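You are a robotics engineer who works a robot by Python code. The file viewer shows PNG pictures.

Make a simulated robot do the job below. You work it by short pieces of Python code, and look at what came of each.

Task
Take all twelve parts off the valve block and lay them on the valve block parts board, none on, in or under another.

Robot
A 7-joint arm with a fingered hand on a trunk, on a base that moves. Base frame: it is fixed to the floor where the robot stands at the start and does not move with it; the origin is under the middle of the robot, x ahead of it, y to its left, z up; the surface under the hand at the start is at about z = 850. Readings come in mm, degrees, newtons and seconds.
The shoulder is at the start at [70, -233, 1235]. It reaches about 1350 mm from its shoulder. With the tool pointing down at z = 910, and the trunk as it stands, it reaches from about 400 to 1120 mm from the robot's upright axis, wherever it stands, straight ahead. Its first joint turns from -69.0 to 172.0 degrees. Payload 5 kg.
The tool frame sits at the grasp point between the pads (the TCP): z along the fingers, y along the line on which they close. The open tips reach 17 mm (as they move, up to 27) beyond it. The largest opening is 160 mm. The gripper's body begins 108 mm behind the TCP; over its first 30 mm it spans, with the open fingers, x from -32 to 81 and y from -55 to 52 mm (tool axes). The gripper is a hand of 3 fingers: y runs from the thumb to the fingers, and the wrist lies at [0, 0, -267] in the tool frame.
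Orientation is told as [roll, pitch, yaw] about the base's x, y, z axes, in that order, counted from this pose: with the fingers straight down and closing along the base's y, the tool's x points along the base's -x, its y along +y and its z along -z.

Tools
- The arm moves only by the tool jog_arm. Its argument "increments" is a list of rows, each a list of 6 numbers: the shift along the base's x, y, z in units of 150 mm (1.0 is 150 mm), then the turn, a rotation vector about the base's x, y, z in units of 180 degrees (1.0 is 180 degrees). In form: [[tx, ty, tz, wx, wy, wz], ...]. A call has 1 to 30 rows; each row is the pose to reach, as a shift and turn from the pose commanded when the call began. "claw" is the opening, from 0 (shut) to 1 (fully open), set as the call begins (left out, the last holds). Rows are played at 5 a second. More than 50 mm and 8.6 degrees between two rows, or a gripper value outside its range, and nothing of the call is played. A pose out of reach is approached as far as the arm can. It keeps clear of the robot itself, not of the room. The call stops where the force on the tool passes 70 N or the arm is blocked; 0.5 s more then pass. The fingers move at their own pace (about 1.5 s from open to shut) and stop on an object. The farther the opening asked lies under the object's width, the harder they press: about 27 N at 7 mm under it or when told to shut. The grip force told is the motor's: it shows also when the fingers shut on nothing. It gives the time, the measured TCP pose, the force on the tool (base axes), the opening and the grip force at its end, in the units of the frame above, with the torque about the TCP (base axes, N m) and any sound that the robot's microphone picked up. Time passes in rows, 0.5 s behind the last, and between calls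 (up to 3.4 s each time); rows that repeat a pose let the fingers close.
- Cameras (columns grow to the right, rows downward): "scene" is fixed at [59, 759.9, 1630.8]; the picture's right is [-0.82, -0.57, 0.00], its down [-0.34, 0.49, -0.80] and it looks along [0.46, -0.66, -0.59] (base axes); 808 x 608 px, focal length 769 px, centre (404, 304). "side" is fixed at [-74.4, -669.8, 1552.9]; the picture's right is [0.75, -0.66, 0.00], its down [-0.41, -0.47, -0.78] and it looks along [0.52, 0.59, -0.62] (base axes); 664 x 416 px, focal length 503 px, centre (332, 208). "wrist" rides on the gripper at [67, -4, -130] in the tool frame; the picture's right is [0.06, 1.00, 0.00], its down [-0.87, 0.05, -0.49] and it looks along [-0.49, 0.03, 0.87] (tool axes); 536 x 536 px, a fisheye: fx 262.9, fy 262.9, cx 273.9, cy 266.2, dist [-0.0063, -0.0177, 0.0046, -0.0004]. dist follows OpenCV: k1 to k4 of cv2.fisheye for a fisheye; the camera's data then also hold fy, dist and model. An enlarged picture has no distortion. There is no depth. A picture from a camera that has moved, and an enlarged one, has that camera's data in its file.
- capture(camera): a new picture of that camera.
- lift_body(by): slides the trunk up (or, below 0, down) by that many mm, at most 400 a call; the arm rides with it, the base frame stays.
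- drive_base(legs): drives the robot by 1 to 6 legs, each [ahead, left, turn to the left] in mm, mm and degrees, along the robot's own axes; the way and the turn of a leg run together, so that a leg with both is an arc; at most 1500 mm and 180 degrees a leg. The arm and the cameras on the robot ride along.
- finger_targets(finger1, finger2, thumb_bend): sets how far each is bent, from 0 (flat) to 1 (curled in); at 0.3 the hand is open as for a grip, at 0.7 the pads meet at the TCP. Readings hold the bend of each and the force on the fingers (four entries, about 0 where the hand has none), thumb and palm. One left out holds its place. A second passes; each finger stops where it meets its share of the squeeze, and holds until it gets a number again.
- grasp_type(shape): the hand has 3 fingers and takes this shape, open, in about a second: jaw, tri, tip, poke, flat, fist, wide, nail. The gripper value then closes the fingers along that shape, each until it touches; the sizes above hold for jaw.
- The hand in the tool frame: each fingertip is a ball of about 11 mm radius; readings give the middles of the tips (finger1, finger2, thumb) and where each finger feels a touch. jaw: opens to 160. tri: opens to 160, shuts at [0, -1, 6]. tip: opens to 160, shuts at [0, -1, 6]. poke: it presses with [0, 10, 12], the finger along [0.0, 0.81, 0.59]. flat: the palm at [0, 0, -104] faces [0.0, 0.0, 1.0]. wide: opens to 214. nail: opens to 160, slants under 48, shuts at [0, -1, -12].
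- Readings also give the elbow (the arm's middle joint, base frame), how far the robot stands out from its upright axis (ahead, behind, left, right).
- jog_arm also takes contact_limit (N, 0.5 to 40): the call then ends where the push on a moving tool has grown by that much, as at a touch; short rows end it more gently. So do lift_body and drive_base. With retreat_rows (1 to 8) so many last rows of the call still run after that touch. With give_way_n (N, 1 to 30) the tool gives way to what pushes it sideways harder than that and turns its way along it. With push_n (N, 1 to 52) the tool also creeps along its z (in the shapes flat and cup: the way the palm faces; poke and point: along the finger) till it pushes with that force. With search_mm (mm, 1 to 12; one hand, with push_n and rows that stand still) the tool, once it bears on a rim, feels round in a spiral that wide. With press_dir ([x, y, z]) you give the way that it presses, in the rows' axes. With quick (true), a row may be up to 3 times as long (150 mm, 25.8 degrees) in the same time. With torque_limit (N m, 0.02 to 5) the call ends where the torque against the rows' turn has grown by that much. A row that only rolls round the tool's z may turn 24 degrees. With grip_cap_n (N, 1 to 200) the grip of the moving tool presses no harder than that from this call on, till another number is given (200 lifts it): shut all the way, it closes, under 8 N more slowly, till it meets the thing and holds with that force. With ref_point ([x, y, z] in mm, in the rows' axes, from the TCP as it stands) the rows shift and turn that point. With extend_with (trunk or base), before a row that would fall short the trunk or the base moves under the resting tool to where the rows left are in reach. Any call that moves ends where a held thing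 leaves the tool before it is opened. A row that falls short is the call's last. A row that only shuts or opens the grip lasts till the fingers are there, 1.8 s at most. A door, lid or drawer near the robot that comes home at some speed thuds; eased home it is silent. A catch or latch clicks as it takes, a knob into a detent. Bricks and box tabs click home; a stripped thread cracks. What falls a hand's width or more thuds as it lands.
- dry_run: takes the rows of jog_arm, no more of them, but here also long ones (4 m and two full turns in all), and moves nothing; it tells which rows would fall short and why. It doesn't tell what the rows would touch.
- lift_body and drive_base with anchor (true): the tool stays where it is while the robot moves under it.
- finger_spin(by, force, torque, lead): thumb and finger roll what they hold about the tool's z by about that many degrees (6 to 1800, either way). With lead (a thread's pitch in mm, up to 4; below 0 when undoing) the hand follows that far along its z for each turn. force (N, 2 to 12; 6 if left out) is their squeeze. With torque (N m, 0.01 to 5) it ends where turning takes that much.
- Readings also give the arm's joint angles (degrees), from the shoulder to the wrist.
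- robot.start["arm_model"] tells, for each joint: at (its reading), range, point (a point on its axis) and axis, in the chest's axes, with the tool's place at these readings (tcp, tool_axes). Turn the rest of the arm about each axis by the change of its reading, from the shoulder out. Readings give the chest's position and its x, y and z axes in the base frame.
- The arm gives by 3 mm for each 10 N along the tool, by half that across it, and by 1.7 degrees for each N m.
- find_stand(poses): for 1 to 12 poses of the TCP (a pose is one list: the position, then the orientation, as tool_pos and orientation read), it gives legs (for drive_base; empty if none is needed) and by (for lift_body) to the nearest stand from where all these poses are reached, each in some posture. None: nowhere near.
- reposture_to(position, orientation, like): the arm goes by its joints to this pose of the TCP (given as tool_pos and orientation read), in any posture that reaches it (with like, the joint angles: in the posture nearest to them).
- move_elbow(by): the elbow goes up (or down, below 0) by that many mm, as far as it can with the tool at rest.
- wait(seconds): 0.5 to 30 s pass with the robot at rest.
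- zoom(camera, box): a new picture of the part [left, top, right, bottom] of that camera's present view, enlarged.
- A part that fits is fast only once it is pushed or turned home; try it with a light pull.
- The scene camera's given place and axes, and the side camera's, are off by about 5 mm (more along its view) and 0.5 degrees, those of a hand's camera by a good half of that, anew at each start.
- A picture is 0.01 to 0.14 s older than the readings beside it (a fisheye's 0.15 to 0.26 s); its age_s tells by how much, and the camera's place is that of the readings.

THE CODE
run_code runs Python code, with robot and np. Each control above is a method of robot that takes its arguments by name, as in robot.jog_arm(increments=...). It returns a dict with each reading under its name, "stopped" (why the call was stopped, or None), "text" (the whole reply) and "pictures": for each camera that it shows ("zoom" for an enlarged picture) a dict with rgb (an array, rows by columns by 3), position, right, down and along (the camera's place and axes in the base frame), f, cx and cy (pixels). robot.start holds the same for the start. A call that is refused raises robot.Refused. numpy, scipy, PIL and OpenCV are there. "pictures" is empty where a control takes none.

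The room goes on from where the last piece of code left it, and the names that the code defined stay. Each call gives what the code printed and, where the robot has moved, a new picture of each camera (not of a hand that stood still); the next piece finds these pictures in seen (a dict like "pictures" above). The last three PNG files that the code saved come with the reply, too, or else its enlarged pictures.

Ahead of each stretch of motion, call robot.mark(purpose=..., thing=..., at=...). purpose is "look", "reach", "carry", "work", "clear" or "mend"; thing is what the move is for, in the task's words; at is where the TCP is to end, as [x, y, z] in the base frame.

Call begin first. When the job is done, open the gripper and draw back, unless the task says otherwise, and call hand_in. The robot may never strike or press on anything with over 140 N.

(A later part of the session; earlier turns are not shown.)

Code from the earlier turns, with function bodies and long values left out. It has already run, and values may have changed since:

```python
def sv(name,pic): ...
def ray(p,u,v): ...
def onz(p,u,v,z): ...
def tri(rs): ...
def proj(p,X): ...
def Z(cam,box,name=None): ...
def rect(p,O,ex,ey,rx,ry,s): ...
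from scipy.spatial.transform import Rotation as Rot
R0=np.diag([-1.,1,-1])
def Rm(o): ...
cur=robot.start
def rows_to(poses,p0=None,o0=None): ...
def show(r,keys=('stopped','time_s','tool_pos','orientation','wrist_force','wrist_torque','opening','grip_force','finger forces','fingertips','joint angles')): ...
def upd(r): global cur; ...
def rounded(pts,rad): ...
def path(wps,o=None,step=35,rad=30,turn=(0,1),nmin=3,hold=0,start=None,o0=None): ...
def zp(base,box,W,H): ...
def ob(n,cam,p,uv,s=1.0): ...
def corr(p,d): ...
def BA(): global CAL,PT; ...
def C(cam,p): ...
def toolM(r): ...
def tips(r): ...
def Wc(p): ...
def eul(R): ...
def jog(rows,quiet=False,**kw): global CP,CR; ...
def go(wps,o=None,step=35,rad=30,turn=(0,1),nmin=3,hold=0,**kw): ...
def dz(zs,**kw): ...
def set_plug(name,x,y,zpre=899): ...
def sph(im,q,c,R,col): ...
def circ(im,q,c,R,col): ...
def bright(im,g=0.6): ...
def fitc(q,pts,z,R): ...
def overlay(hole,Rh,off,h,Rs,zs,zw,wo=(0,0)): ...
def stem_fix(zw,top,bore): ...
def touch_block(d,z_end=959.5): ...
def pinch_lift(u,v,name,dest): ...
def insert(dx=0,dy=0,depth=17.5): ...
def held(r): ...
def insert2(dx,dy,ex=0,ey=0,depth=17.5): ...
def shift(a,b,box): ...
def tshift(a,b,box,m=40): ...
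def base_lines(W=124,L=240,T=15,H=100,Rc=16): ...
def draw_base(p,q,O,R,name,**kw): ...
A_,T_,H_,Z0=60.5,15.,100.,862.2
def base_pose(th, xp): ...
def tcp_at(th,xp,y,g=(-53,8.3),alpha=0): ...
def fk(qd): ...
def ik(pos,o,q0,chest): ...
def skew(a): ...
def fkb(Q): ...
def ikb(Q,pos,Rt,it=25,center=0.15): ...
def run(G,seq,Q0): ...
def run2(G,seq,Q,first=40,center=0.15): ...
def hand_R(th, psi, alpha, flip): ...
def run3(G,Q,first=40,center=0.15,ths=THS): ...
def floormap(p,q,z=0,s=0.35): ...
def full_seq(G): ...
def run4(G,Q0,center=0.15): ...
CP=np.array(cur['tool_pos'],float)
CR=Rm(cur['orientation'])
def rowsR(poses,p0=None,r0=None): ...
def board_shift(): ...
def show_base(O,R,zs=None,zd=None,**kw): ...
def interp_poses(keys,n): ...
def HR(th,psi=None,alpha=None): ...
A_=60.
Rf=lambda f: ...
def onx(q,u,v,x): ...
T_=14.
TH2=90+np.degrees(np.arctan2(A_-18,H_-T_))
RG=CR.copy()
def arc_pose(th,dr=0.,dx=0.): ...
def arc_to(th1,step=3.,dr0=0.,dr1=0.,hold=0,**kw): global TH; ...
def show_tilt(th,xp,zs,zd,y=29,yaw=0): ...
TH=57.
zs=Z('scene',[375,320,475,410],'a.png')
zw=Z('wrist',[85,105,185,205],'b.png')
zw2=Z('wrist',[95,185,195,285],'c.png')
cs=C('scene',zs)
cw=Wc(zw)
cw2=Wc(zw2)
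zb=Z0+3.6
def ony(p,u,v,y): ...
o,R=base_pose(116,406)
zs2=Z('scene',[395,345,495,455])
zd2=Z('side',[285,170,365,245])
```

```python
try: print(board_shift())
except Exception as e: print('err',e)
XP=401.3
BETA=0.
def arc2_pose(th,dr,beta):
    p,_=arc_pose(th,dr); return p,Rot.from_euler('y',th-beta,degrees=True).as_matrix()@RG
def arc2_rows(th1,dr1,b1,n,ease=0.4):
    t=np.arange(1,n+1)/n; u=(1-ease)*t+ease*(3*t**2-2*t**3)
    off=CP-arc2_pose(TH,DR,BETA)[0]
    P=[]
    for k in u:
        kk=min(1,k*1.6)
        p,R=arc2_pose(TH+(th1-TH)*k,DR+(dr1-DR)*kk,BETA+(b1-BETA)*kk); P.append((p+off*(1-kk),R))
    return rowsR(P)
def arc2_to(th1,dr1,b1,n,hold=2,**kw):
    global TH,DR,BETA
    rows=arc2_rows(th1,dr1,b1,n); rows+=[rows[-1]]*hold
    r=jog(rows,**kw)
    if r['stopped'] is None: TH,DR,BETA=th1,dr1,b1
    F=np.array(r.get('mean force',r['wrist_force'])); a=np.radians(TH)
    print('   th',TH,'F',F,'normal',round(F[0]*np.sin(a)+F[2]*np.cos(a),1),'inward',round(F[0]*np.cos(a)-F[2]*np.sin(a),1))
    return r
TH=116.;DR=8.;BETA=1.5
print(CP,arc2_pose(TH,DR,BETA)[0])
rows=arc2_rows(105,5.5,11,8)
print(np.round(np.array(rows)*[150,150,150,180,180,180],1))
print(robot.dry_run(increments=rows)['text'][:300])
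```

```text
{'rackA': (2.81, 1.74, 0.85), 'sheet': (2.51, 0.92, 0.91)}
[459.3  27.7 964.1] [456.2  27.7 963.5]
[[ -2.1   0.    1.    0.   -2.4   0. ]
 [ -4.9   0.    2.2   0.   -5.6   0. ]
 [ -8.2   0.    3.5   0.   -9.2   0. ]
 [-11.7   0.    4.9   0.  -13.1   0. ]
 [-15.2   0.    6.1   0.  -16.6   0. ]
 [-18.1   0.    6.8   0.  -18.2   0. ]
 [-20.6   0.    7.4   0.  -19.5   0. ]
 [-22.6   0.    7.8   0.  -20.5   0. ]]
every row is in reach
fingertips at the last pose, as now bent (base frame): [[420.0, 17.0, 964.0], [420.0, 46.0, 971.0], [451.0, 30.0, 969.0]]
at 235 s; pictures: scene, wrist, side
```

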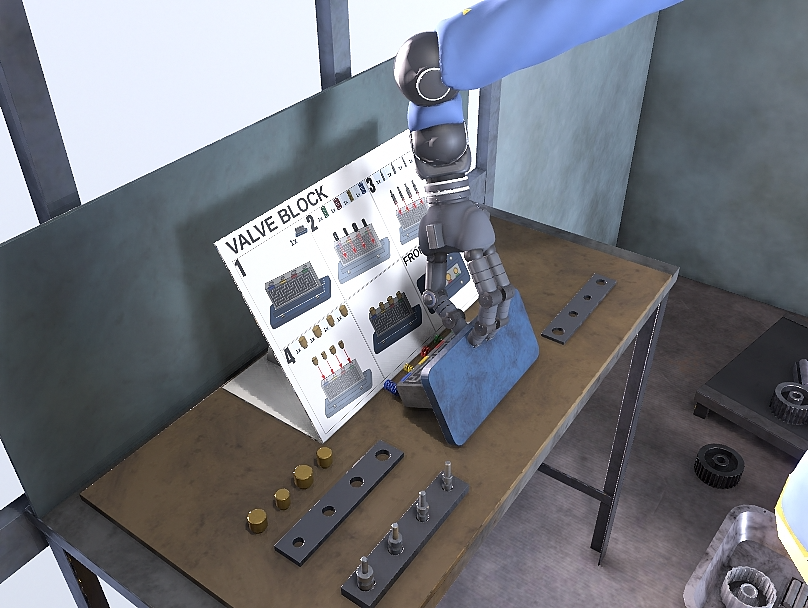

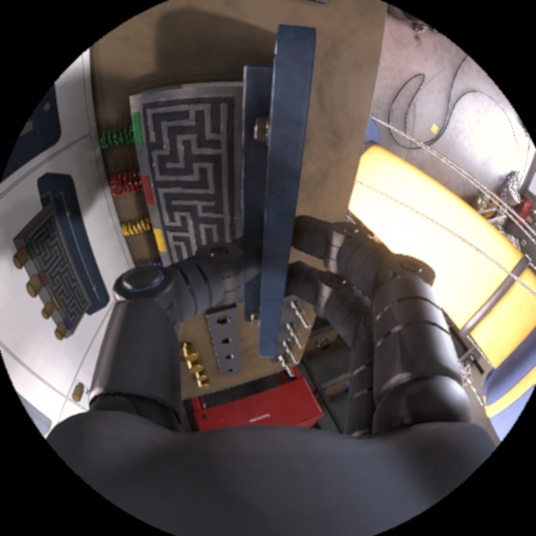

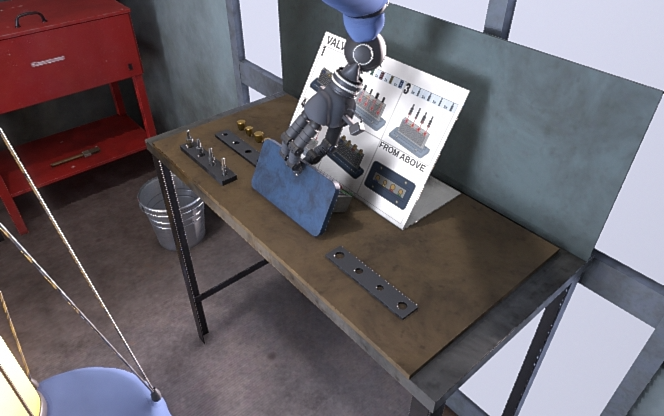

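```python
robot.mark(purpose='work',thing='valve block (tip it back upright)',at=[float(x) for x in arc_pose(0,0)[0]])
r=arc2_to(98,5.5,10,7,hold=3); tips(r)
print(r['finger forces'],r['touch'])
zs=Z('scene',[370,280,620,470]); zd=Z('side',[240,130,420,260])
show_tilt(101,400,zs,zd)
Z('wrist',[170,150,390,370],'c.png')
```

```text
stopped=None; time_s=237.5; tool_pos=[427.2, 28.6, 971.7]; orientation=[-2.7, -15.2, 90.7]; wrist_force=[12.2, 1.6, -13.9]; wrist_torque=[-0.07, 0.28, 0.02]; opening=11.1; grip_force=27.0; finger forces=[7.6, 7.9, 0.0, 0.1, 31.5, 0.0]; fingertips=[[15.0, 13.3, 2.6], [-14.4, 10.3, 3.7], [0.0, -20.5, 5.8]]; joint angles=[89.2, 18.5, -112.3, 102.4, -54.9, 1.9, -40.0]
   > touch: [[15.6, 6.5, 7.4], [-15.2, 4.3, 6.6], [-0.1, -13.5, 1.5]]
   cmd [423.2  27.7 973.7] [ -3.1 -15.   90.5]
   th 98 F [ 11.7   0.8 -14.2] normal 13.5 inward 12.5
[7.6, 7.9, 0.0, 0.1, 31.5, 0.0] [[15.6, 6.5, 7.4], [-15.2, 4.3, 6.6], [-0.1, -13.5, 1.5]]
at 237 s; pictures: scene, wrist, side, a.png, b.png, c.png
```

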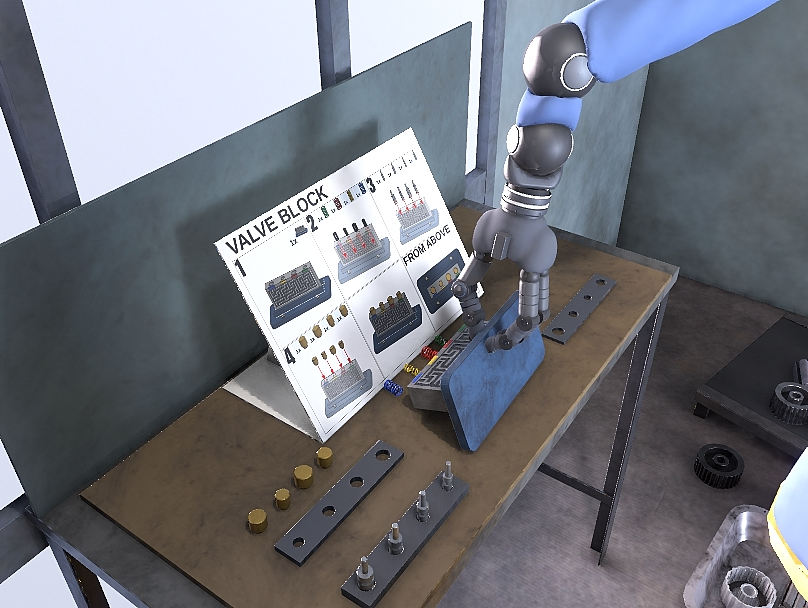

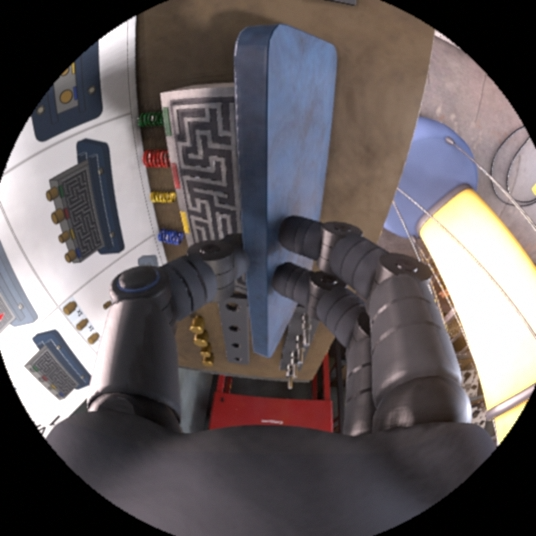

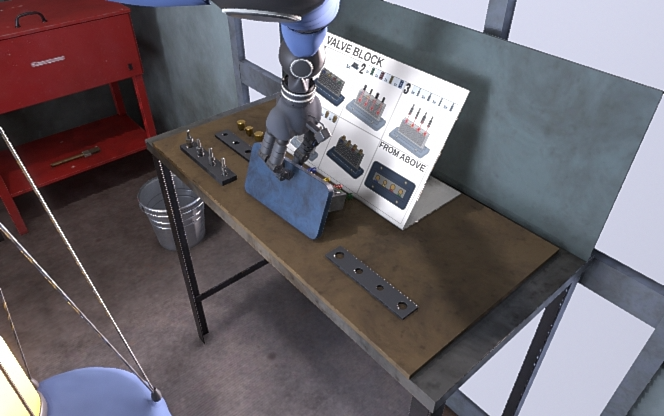

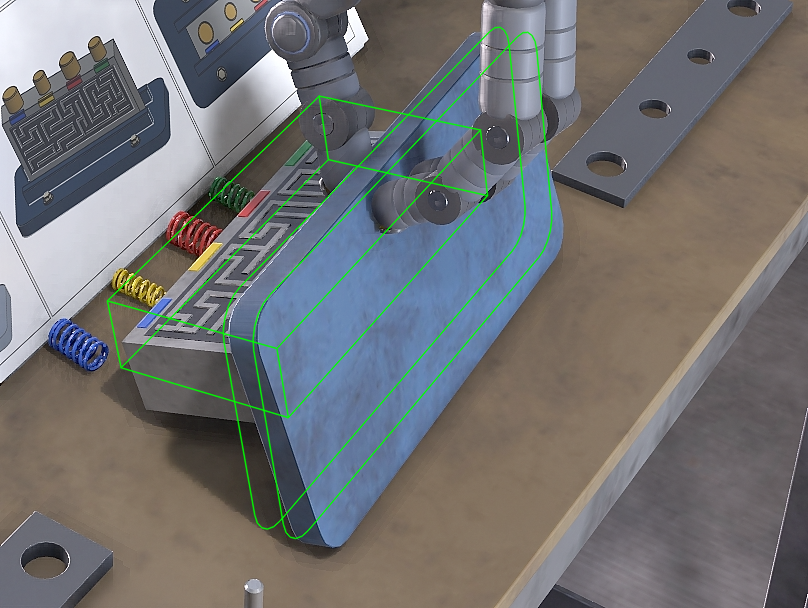

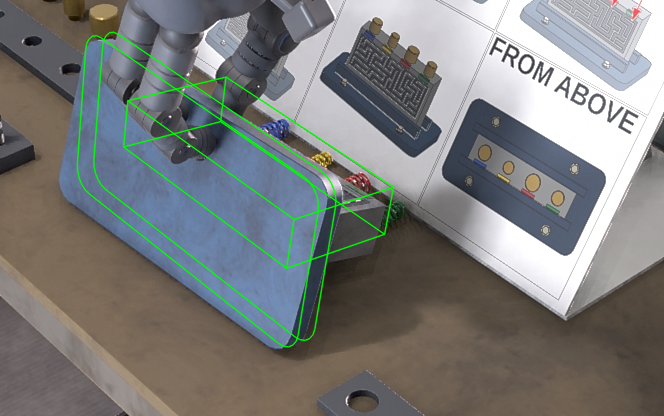

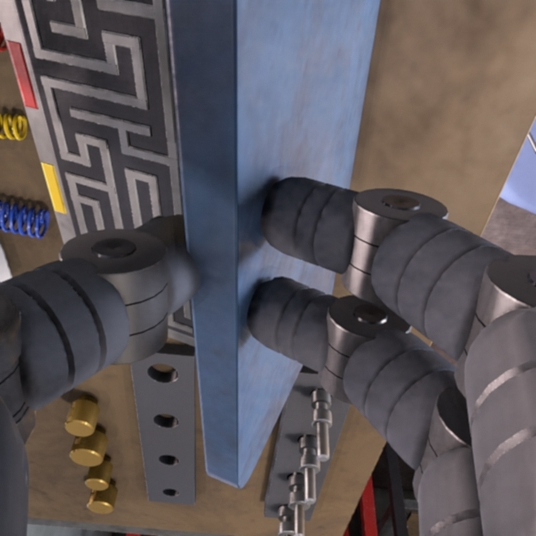

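```python
zs2=Z('scene',[395,340,505,460],'a.png'); zd2=Z('side',[285,170,365,245],'b.png'); zw=Z('wrist',[185,205,325,325],'c.png')
```

```text
at 237 s; pictures: a.png, b.png, c.png
```

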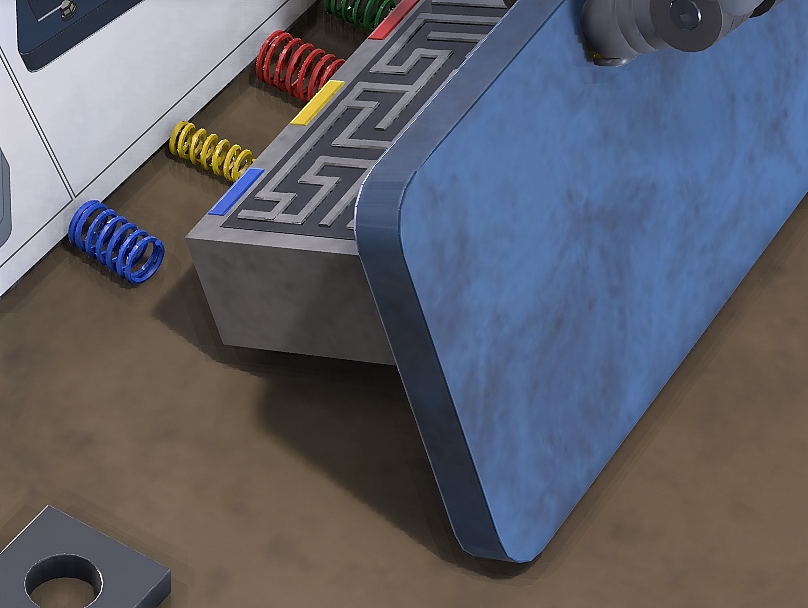

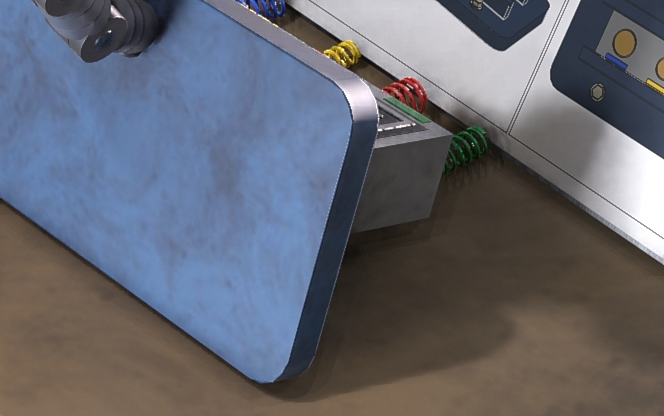

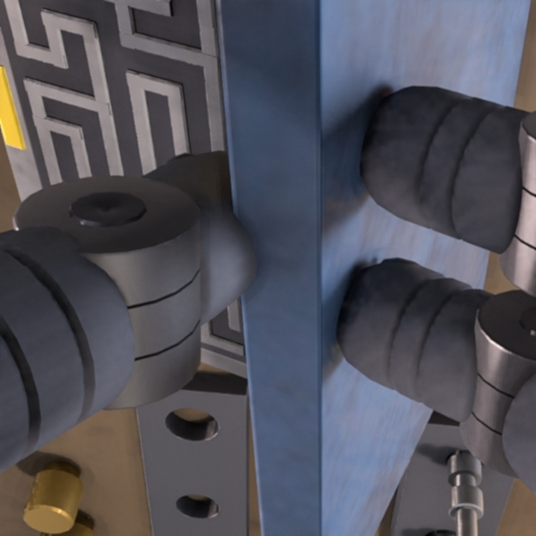

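```python
from scipy.optimize import least_squares
def blockpose(th,xp,y,yaw):
    o,_=base_pose(min(th,TH2),xp)
    Rz=Rot.from_euler('z',yaw,degrees=True).as_matrix(); piv=np.array([xp,y,Z0])
    if th>TH2:
        R2=lambda t:np.array([[np.cos(t),np.sin(t)],[-np.sin(t),np.cos(t)]])
        o=np.array([xp+T_,Z0])-R2(np.radians(th))@[A_,T_]
    O=piv+Rz@np.array([o[0]-xp,0,o[1]-Z0])
    return O,Rz@Rot.from_euler('y',th,degrees=True).as_matrix()
def fitblock(pts,lines,x0):
    def res(x):
        O,R=blockpose(*x); O=O+[0,0,3.6]; e=[]
        for q,X,uv in pts: e+=list((proj(q,O+R@np.array(X,float))[0]-uv)*700/q['f'])
        for q,XZ,uv in lines:
            a,b=proj(q,[O+R@[XZ[0],-100,XZ[1]],O+R@[XZ[0],100,XZ[1]]]); d=(b-a)/np.linalg.norm(b-a)
            e.append((d[0]*(uv[1]-a[1])-d[1]*(uv[0]-a[0]))*700/q['f'])
        return e
    s=least_squares(res,x0); return s.x,np.round(s.fun,2)
q1=C('scene',zs2);q2=C('side',zd2)
pts=[(q1,(-18,88,100),(186,238)),(q1,(18,88,100),(224,345)),(q2,(-18,-88,100),(451,131)),(q2,(18,-88,100),(430,216))]
lines=[(q1,(60.5,0),(545,548)),(q1,(60.5,0),(806,197)),(q2,(60.5,0),(2,199)),(q2,(60.5,0),(240,371)),(q1,(-60.5,0),(420,167)),(q1,(-60.5,0),(565,3)),(q1,(-60.5,14),(385,152)),(q1,(-60.5,14),(518,2)),(q2,(-60.5,0),(205,2)),(q2,(-60.5,0),(330,80))]
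x,e=fitblock(pts,lines,[113,382,29,0]); print(x,e)
O,R=blockpose(*x); show_base(O,R,zs2,zd2,T=14)
T=Rm(cur['orientation'])@R0
for off in (0,-2.5):
  P=np.array(cur['tool_pos'])+[0,-1,off]
  print('tips in block frame',[np.round(R.T@(P+T@np.array(t)-O),1) for t in cur['fingertips']],'touch',[np.round(R.T@(P+T@np.array(t)-O),1) for t in cur['touch']])
```

```text
[109.7 386.3  27.7   2.6] [-0.5 -0.1 -0.4 -0.1  0.5  0.3 -0.2 -0.1  0.4 -0.1  0.3  0.4  0.4 -0.1  0.1 -0.1  0.  -0.1]
tips in block frame [array([-40.9, -15.1,  -8.1]), array([-48.7,  13.4,  -6.6]), array([-54.8,  -1.3,  23.5])] touch [array([-39.1, -14.7,   0. ]), array([-48.6,  14.7,  -0. ]), array([-56. ,  -2. ,  15.4])]
tips in block frame [array([-38.6, -15.1,  -7.2]), array([-46.3,  13.4,  -5.8]), array([-52.4,  -1.3,  24.3])] touch [array([-36.7, -14.7,   0.9]), array([-46.2,  14.7,   0.8]), array([-53.6,  -2. ,  16.2])]
at 237 s; pictures: a.png, b.png
```

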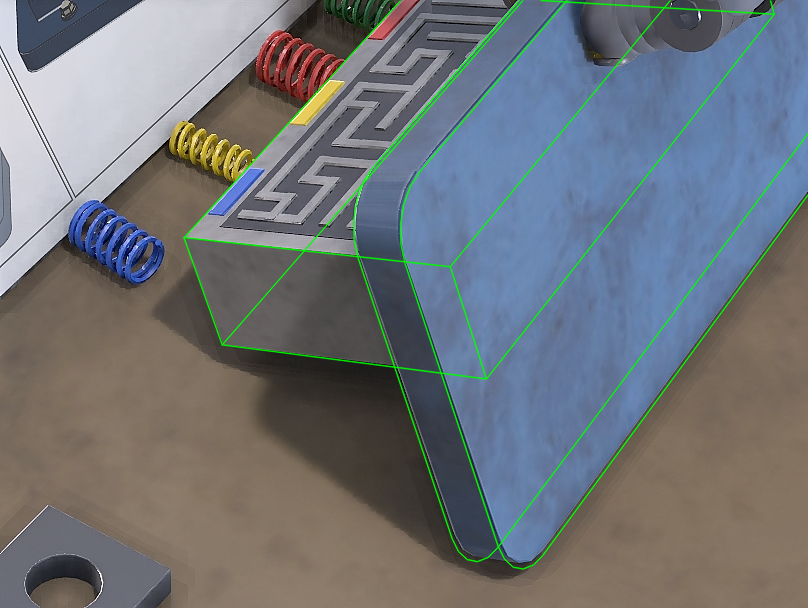

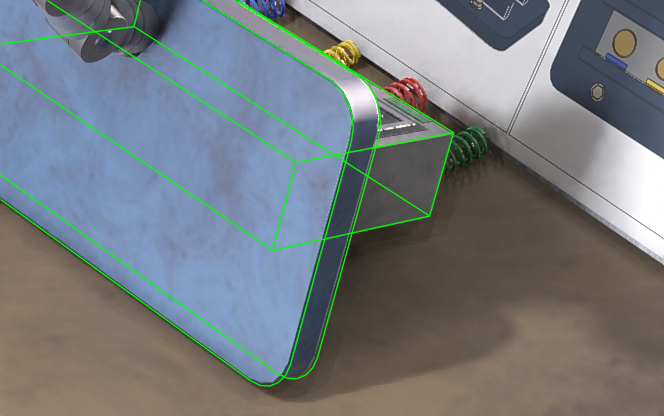

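```python
XP=386.3; TH=105.5; DR=3.5; BETA=17.5
print(CP,arc2_pose(TH,DR,BETA)[0],eul(CR),eul(arc2_pose(TH,DR,BETA)[1]))
def arc_keys(keys,n,ease=0.4,dx=None):
    # keys: list of (th,dr,beta,xp) with th monotonic; first key is the present state
    global XP
    K=np.array(keys,float); s=np.abs(K[:,0]-K[0,0]); t=np.arange(1,n+1)/n; u=((1-ease)*t+ease*(3*t**2-2*t**3))*s[-1]
    from scipy.interpolate import PchipInterpolator
    V=PchipInterpolator(s,K)(np.clip(u,0,s[-1])); x0=XP; XP=K[0,3]; off=CP-arc2_pose(*K[0,:3])[0]; P=[]
    for v,k in zip(V,u/s[-1]):
        XP=v[3]; p,R=arc2_pose(*v[:3]); P.append((p+off*(1-k),R))
    XP=x0
    return rowsR(P)
def arc_run(keys,n,hold=2,**kw):
    global TH,DR,BETA,XP
    rows=arc_keys([(TH,DR,BETA,XP)]+keys,n); rows+=[rows[-1]]*hold
    r=jog(rows,**kw)
    if r['stopped'] is None: TH,DR,BETA,XP=keys[-1]
    F=np.array(r.get('mean force',r['wrist_force'])); a=np.radians(TH)
    print('   th',TH,'F',F,'normal',round(F[0]*np.sin(a)+F[2]*np.cos(a),1),'inward',round(F[0]*np.cos(a)-F[2]*np.sin(a),1))
    return r
r=arc_run([(98,4,17,386.3),(90,6,12,386),(82,7.5,7,385.5)],9)
zs2=Z('scene',[400,310,560,470]); zd2=Z('side',[240,130,380,250]); zw=Z('wrist',[185,205,325,325],'c.png')
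O,R=blockpose(85,385,27.7,2.6); show_base(O,R,zs2,zd2,T=14)
```

```text
[423.2  27.7 973.7] [423.2  27.7 973.6] [ -3.1 -15.   90.5] [ -3.1 -15.   90.5]
stopped=None; time_s=239.7; tool_pos=[383.2, 26.8, 974.3]; orientation=[-16.8, -14.5, 94.2]; wrist_force=[15.0, -0.8, -0.8]; wrist_torque=[-0.01, -0.07, 0.09]; opening=12.7; grip_force=27.0; finger forces=[5.4, 9.2, 0.0, 0.0, 28.2, 0.0]; fingertips=[[15.2, 13.0, 3.9], [-15.4, 11.9, 5.0], [-0.1, -17.8, 4.9]]; joint angles=[87.1, 26.9, -113.1, 115.9, -46.4, -16.4, -42.9]
   > touch: [[14.8, 4.8, 4.3], [-14.6, 5.0, 5.7], [0.2, -10.1, 3.1]]
   cmd [376.5  27.7 971.5] [-16.5 -14.5  94. ]
   th 82 F [14.3 -1.6 -0.2] normal 14.1 inward 2.1
at 240 s; pictures: scene, wrist, side, c.png, a.png, b.png
```

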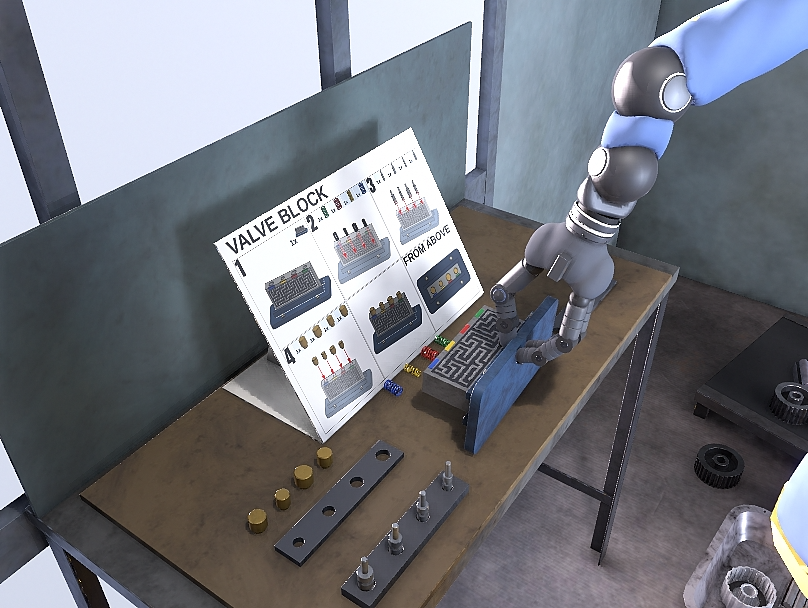

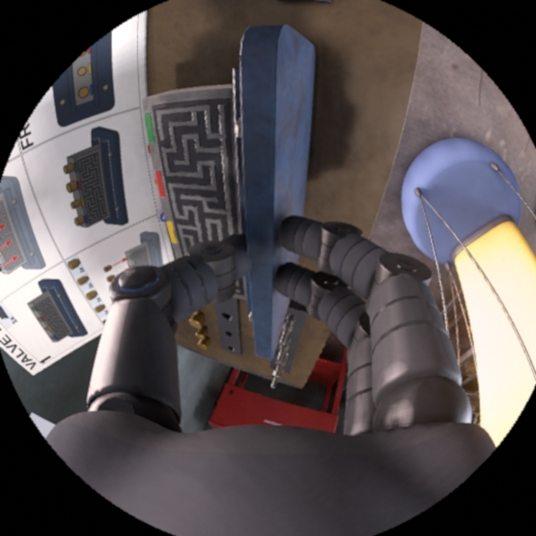

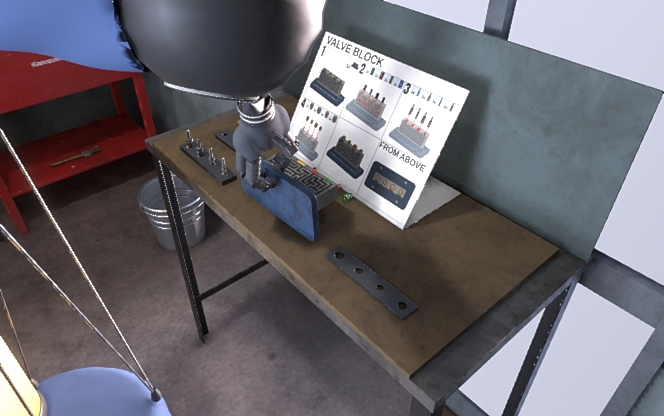

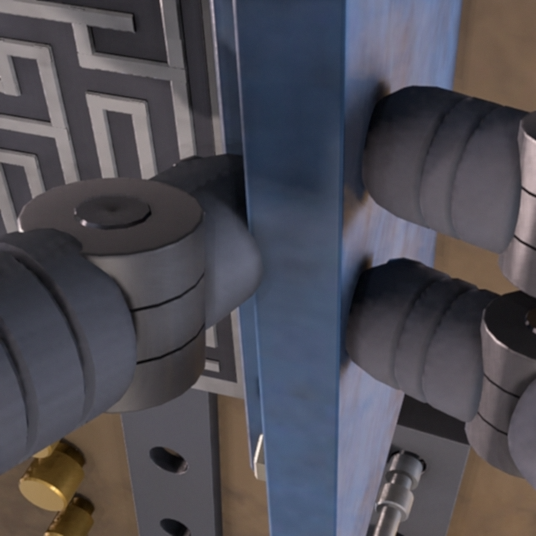

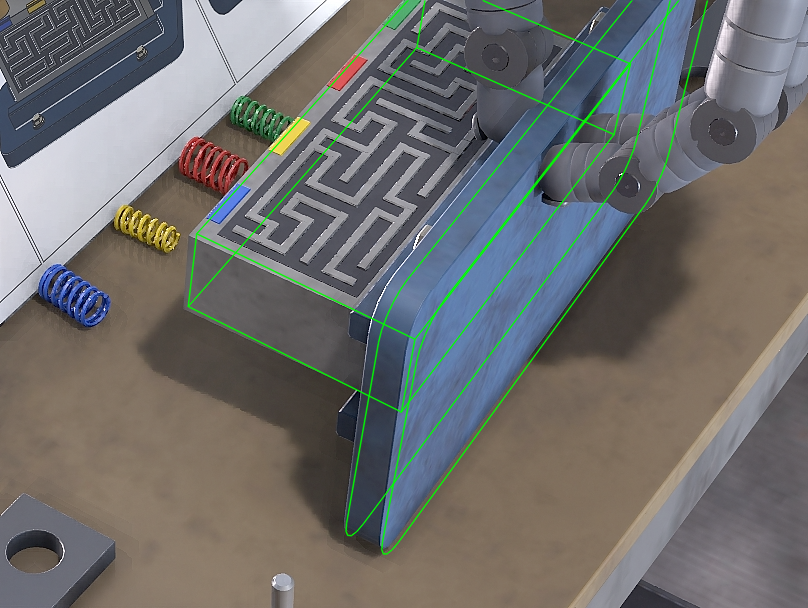

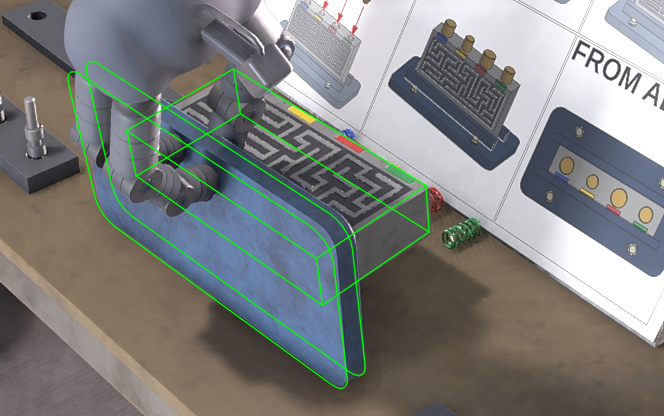

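```python
r=arc_run([(70,8,3,385.5),(55,8,0,385.5),(42,8,0,386)],14)
tips(r); print(r['finger forces'],r['touch'])
zs2=Z('scene',[410,310,590,470]); zd2=Z('side',[220,130,360,250]); zw=Z('wrist',[185,205,325,325],'c.png')
O,R=blockpose(40,385.5,27.7,2.6); show_base(O,R,zs2,zd2,T=14)
```

```text
stopped=None; time_s=243.3; tool_pos=[304.6, 28.8, 939.5]; orientation=[-49.6, -9.8, 101.7]; wrist_force=[-14.3, -2.7, -5.0]; wrist_torque=[-0.12, 0.17, 0.02]; opening=14.6; grip_force=27.4; finger forces=[14.3, 16.6, 0.0, 0.1, 17.8, 0.1]; fingertips=[[15.6, 18.9, 5.2], [-15.0, 19.7, 5.8], [-0.5, -11.3, 3.2]]; joint angles=[65.5, 44.6, -118.5, 127.8, 7.7, -41.7, -101.1]
   > touch: [[15.1, 12.0, 4.2], [-14.7, 12.4, 5.0], [0.3, -1.6, 3.4]]
   cmd [309.2  27.7 939.8] [-50.  -10.  101.3]
   th 42 F [-14.6  -4.3  -2.8] normal -11.9 inward -9.0
[14.3, 16.6, 0.0, 0.1, 17.8, 0.1] [[15.1, 12.0, 4.2], [-14.7, 12.4, 5.0], [0.3, -1.6, 3.4]]
at 243 s; pictures: scene, wrist, side, c.png, a.png, b.png
```

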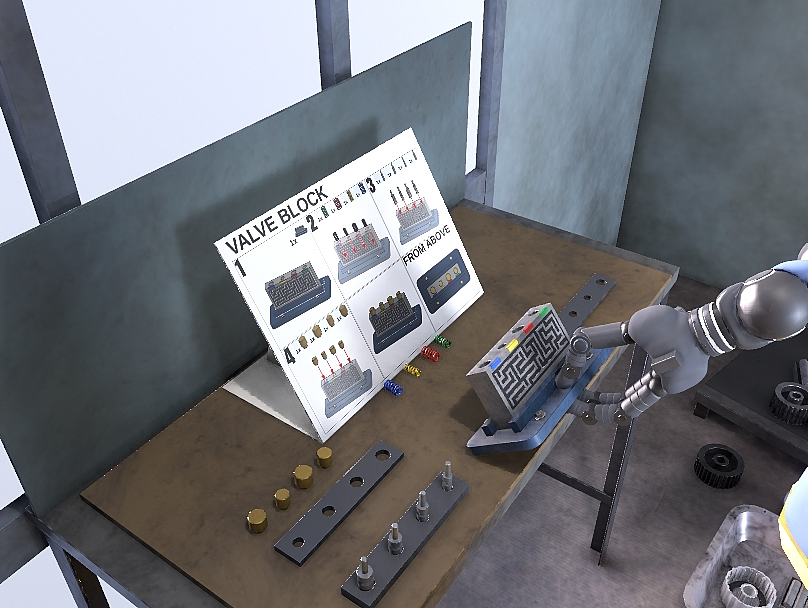

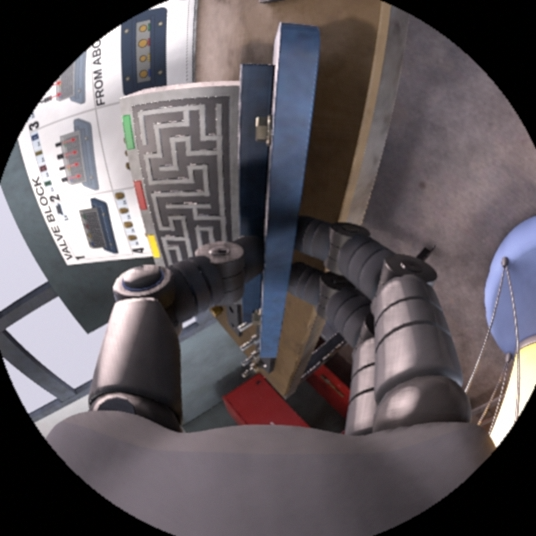

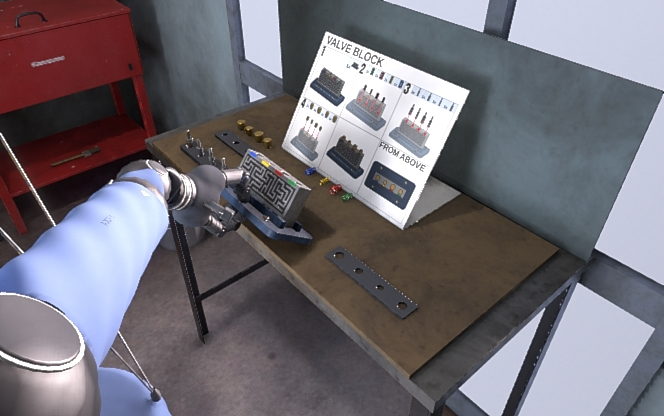

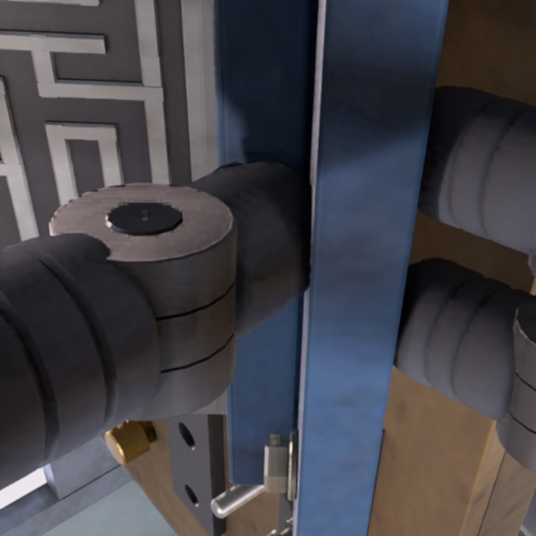

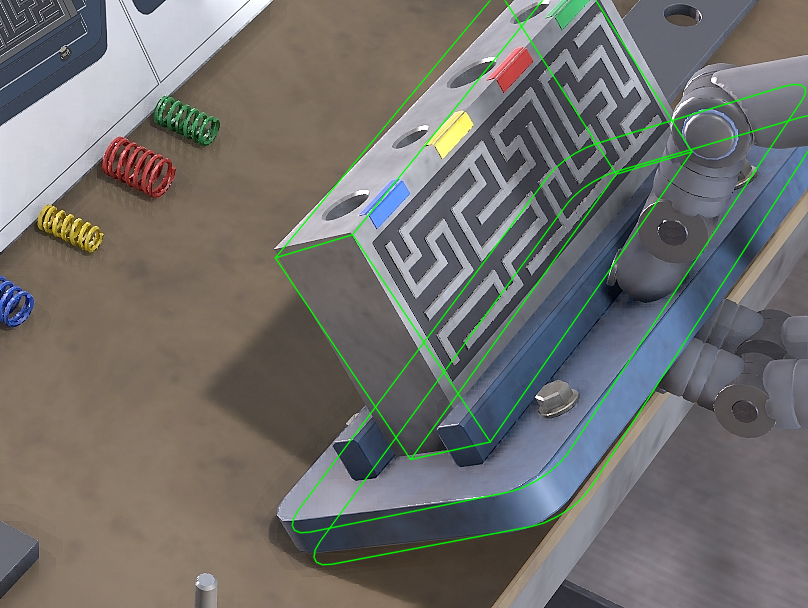

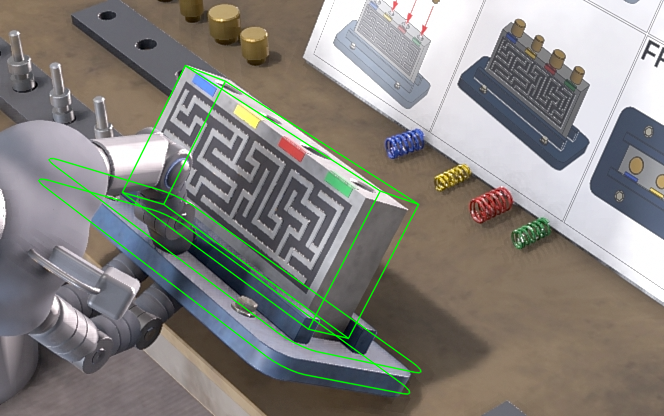

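```python
q1=C('scene',zs2);q2=C('side',zd2)
pts=[(q1,(18,88,100),(275,249)),(q1,(-18,88,100),(356,231)),(q2,(18,-88,100),(409,208)),(q2,(-18,-88,100),(372,196)),(q2,(-18,88,100),(187,68))]
lines=[(q1,(-60.5,14),(600,380)),(q1,(-60.5,0),(630,425)),(q2,(-60.5,0),(240,352)),(q2,(-60.5,0),(120,245))]
x,e=fitblock(pts,lines,[40,388,29,0]); print(x,e)
O,R=blockpose(*x); show_base(O,R,zs2,zd2,T=14)
T=Rm(cur['orientation'])@R0
for off in (0,-2.5):
  P=np.array(cur['tool_pos'])+[0,-1,off]
  print('tips in block frame',[np.round(R.T@(P+T@np.array(t)-O),1) for t in cur['fingertips']],'touch',[np.round(R.T@(P+T@np.array(t)-O),1) for t in cur['touch']])
print('edge',onz(q1,492,607,Z0+3.6),onz(q1,560,510,Z0+3.6),onz(q1,740,285,Z0+3.6),onz(q2,150,345,Z0+3.6),onz(q2,225,410,Z0+3.6))
```

```text
[ 38.4 386.2  26.6  -0.1] [-0.3 -0.  -1.3 -0.1  1.4  0.5 -0.3  0.3  0.3 -1.1  2.6 -0.6 -0.2  0.9]
tips in block frame [array([-43.9, -12.8,  -9.3]), array([-51.4,  16.9,  -9.9]), array([-48.4,   2.4,  21.1])] touch [array([-44.6, -12.5,  -2.4]), array([-51.7,  16.5,  -2.6]), array([-48.5,   1.7,  11.4])]
tips in block frame [array([-42.3, -12.8, -11.3]), array([-49.8,  16.9, -11.9]), array([-46.9,   2.4,  19.1])] touch [array([-43. , -12.5,  -4.4]), array([-50.1,  16.5,  -4.6]), array([-47. ,   1.7,   9.4])]
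edge [317.5 126.  865.8] [318.6  73.  865.8] [314.2 -70.8 865.8] [299.3  46.6 865.8] [300.5 -29.2 865.8]
at 243 s; pictures: a.png, b.png
```

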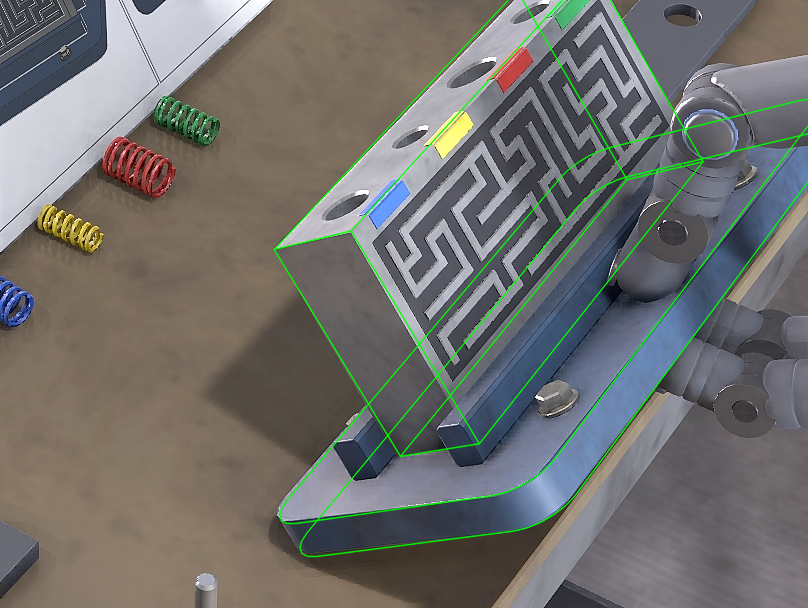

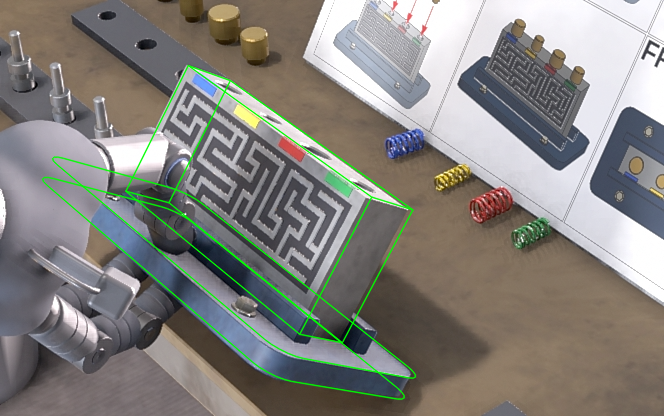

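```python
r=arc_run([(34,8,0,392),(25,8,0,399.5),(15,8,0,398.5)],13)
tips(r); print(r['finger forces'],r['touch'])
zs2=Z('scene',[440,320,620,480]); zd2=Z('side',[200,140,340,260]); zw=Z('wrist',[225,170,385,330],'c.png')
O,R=blockpose(9,400,27,0); show_base(O,R,zs2,zd2,T=14)
```

```text
stopped=None; time_s=246.4; tool_pos=[293.8, 28.3, 894.6]; orientation=[-75.7, -3.7, 104.4]; wrist_force=[-4.9, 0.2, -27.2]; wrist_torque=[-0.11, 0.2, 0.03]; opening=13.9; grip_force=27.1; finger forces=[17.1, 19.2, 0.0, 0.0, 8.8, 0.0]; fingertips=[[15.5, 25.8, 7.0], [-15.2, 26.3, 7.5], [-0.4, -3.2, 0.1]]; joint angles=[45.3, 43.9, -119.2, 116.1, 48.2, -15.9, -137.9]
   > touch: [[15.1, 18.4, 5.7], [-14.7, 19.7, 7.3], [0.2, 5.6, 1.2]]
   cmd [294.9  27.7 896.5] [-76.5  -3.8 104.5]
   th 15 F [ -3.2  -0.2 -26.7] normal -26.6 inward 3.8
[17.1, 19.2, 0.0, 0.0, 8.8, 0.0] [[15.1, 18.4, 5.7], [-14.7, 19.7, 7.3], [0.2, 5.6, 1.2]]
at 246 s; pictures: scene, wrist, side, c.png, a.png, b.png
```

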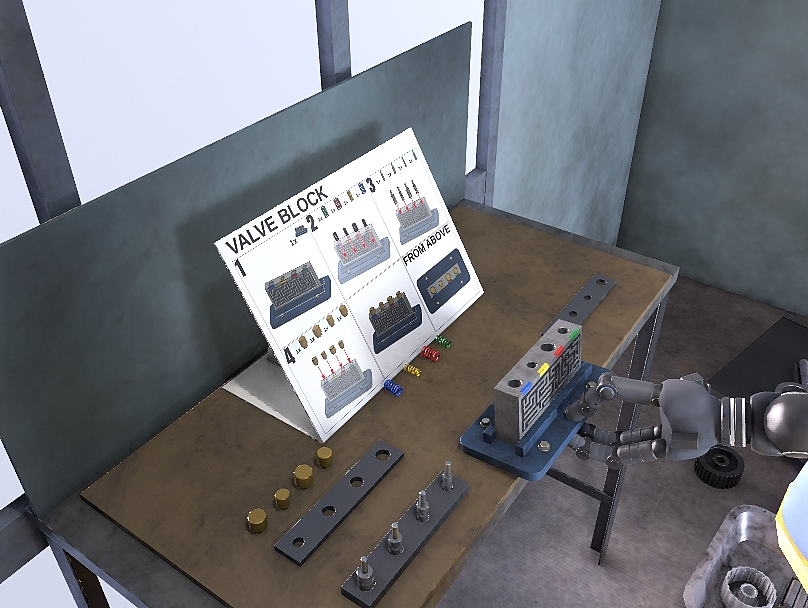

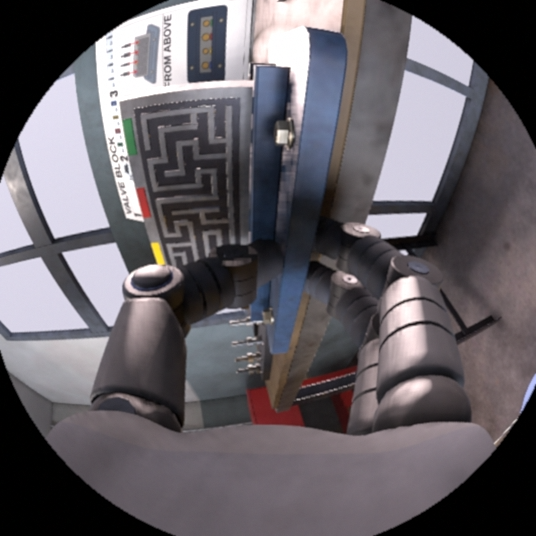

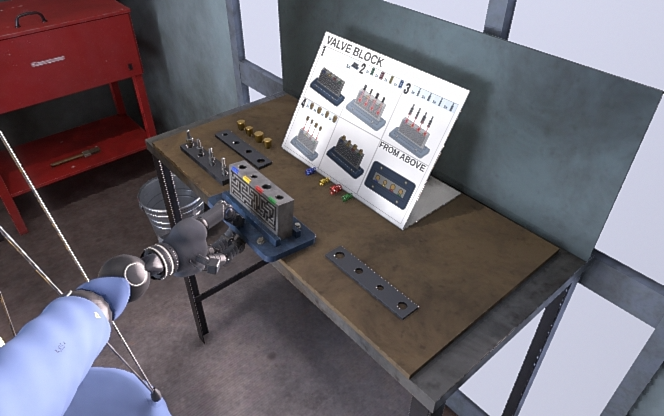

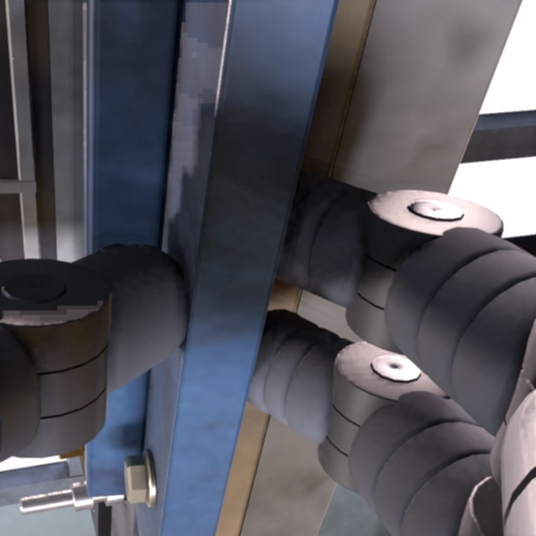

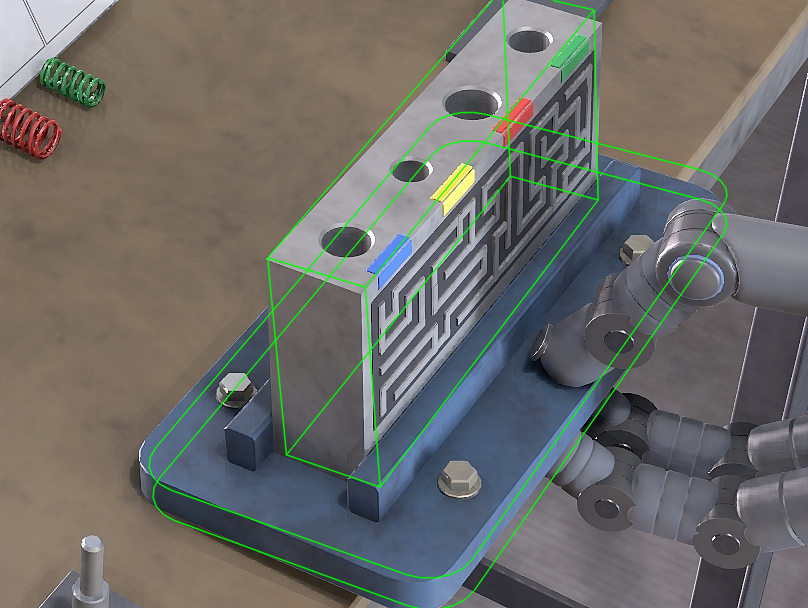

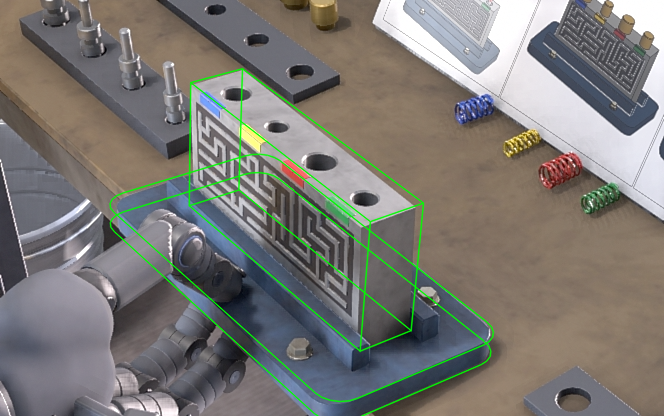

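```python
r=arc_run([(9,8,0,397.5),(4,8,0,397),(0,8,0,397)],11,hold=2)
tips(r); print(r['finger forces'],r['touch'])
zs2=Z('scene',[440,320,620,480]); zd2=Z('side',[200,140,340,260]); zw=Z('wrist',[225,170,385,330],'c.png')
O,R=blockpose(0,402,26.5,-1.5); show_base(O,R,zs2,zd2,T=14)
```

```text
stopped=None; time_s=249.5; tool_pos=[289.1, 28.5, 876.4]; orientation=[-91.2, 0.0, 105.2]; wrist_force=[-0.4, 0.9, 1.4]; wrist_torque=[-0.04, 0.05, 0.01]; opening=14.5; grip_force=27.3; finger forces=[10.3, 11.8, 0.0, 0.1, 23.6, 0.0]; fingertips=[[15.2, 21.9, 5.9], [-15.0, 21.9, 7.7], [0.1, -7.6, 1.3]]; joint angles=[38.5, 39.9, -118.6, 104.5, 60.6, 2.3, -140.2]
   > touch: [[14.6, 14.4, 6.0], [-14.9, 15.3, 6.6], [-0.1, 0.8, 1.4]]
   cmd [288.   27.7 868.5] [-91.  -0. 105.]
   th 0 F [-3.1  0.5 -2.4] normal -2.4 inward -3.1
[10.3, 11.8, 0.0, 0.1, 23.6, 0.0] [[14.6, 14.4, 6.0], [-14.9, 15.3, 6.6], [-0.1, 0.8, 1.4]]
at 249 s; pictures: scene, wrist, side, c.png, a.png, b.png
```

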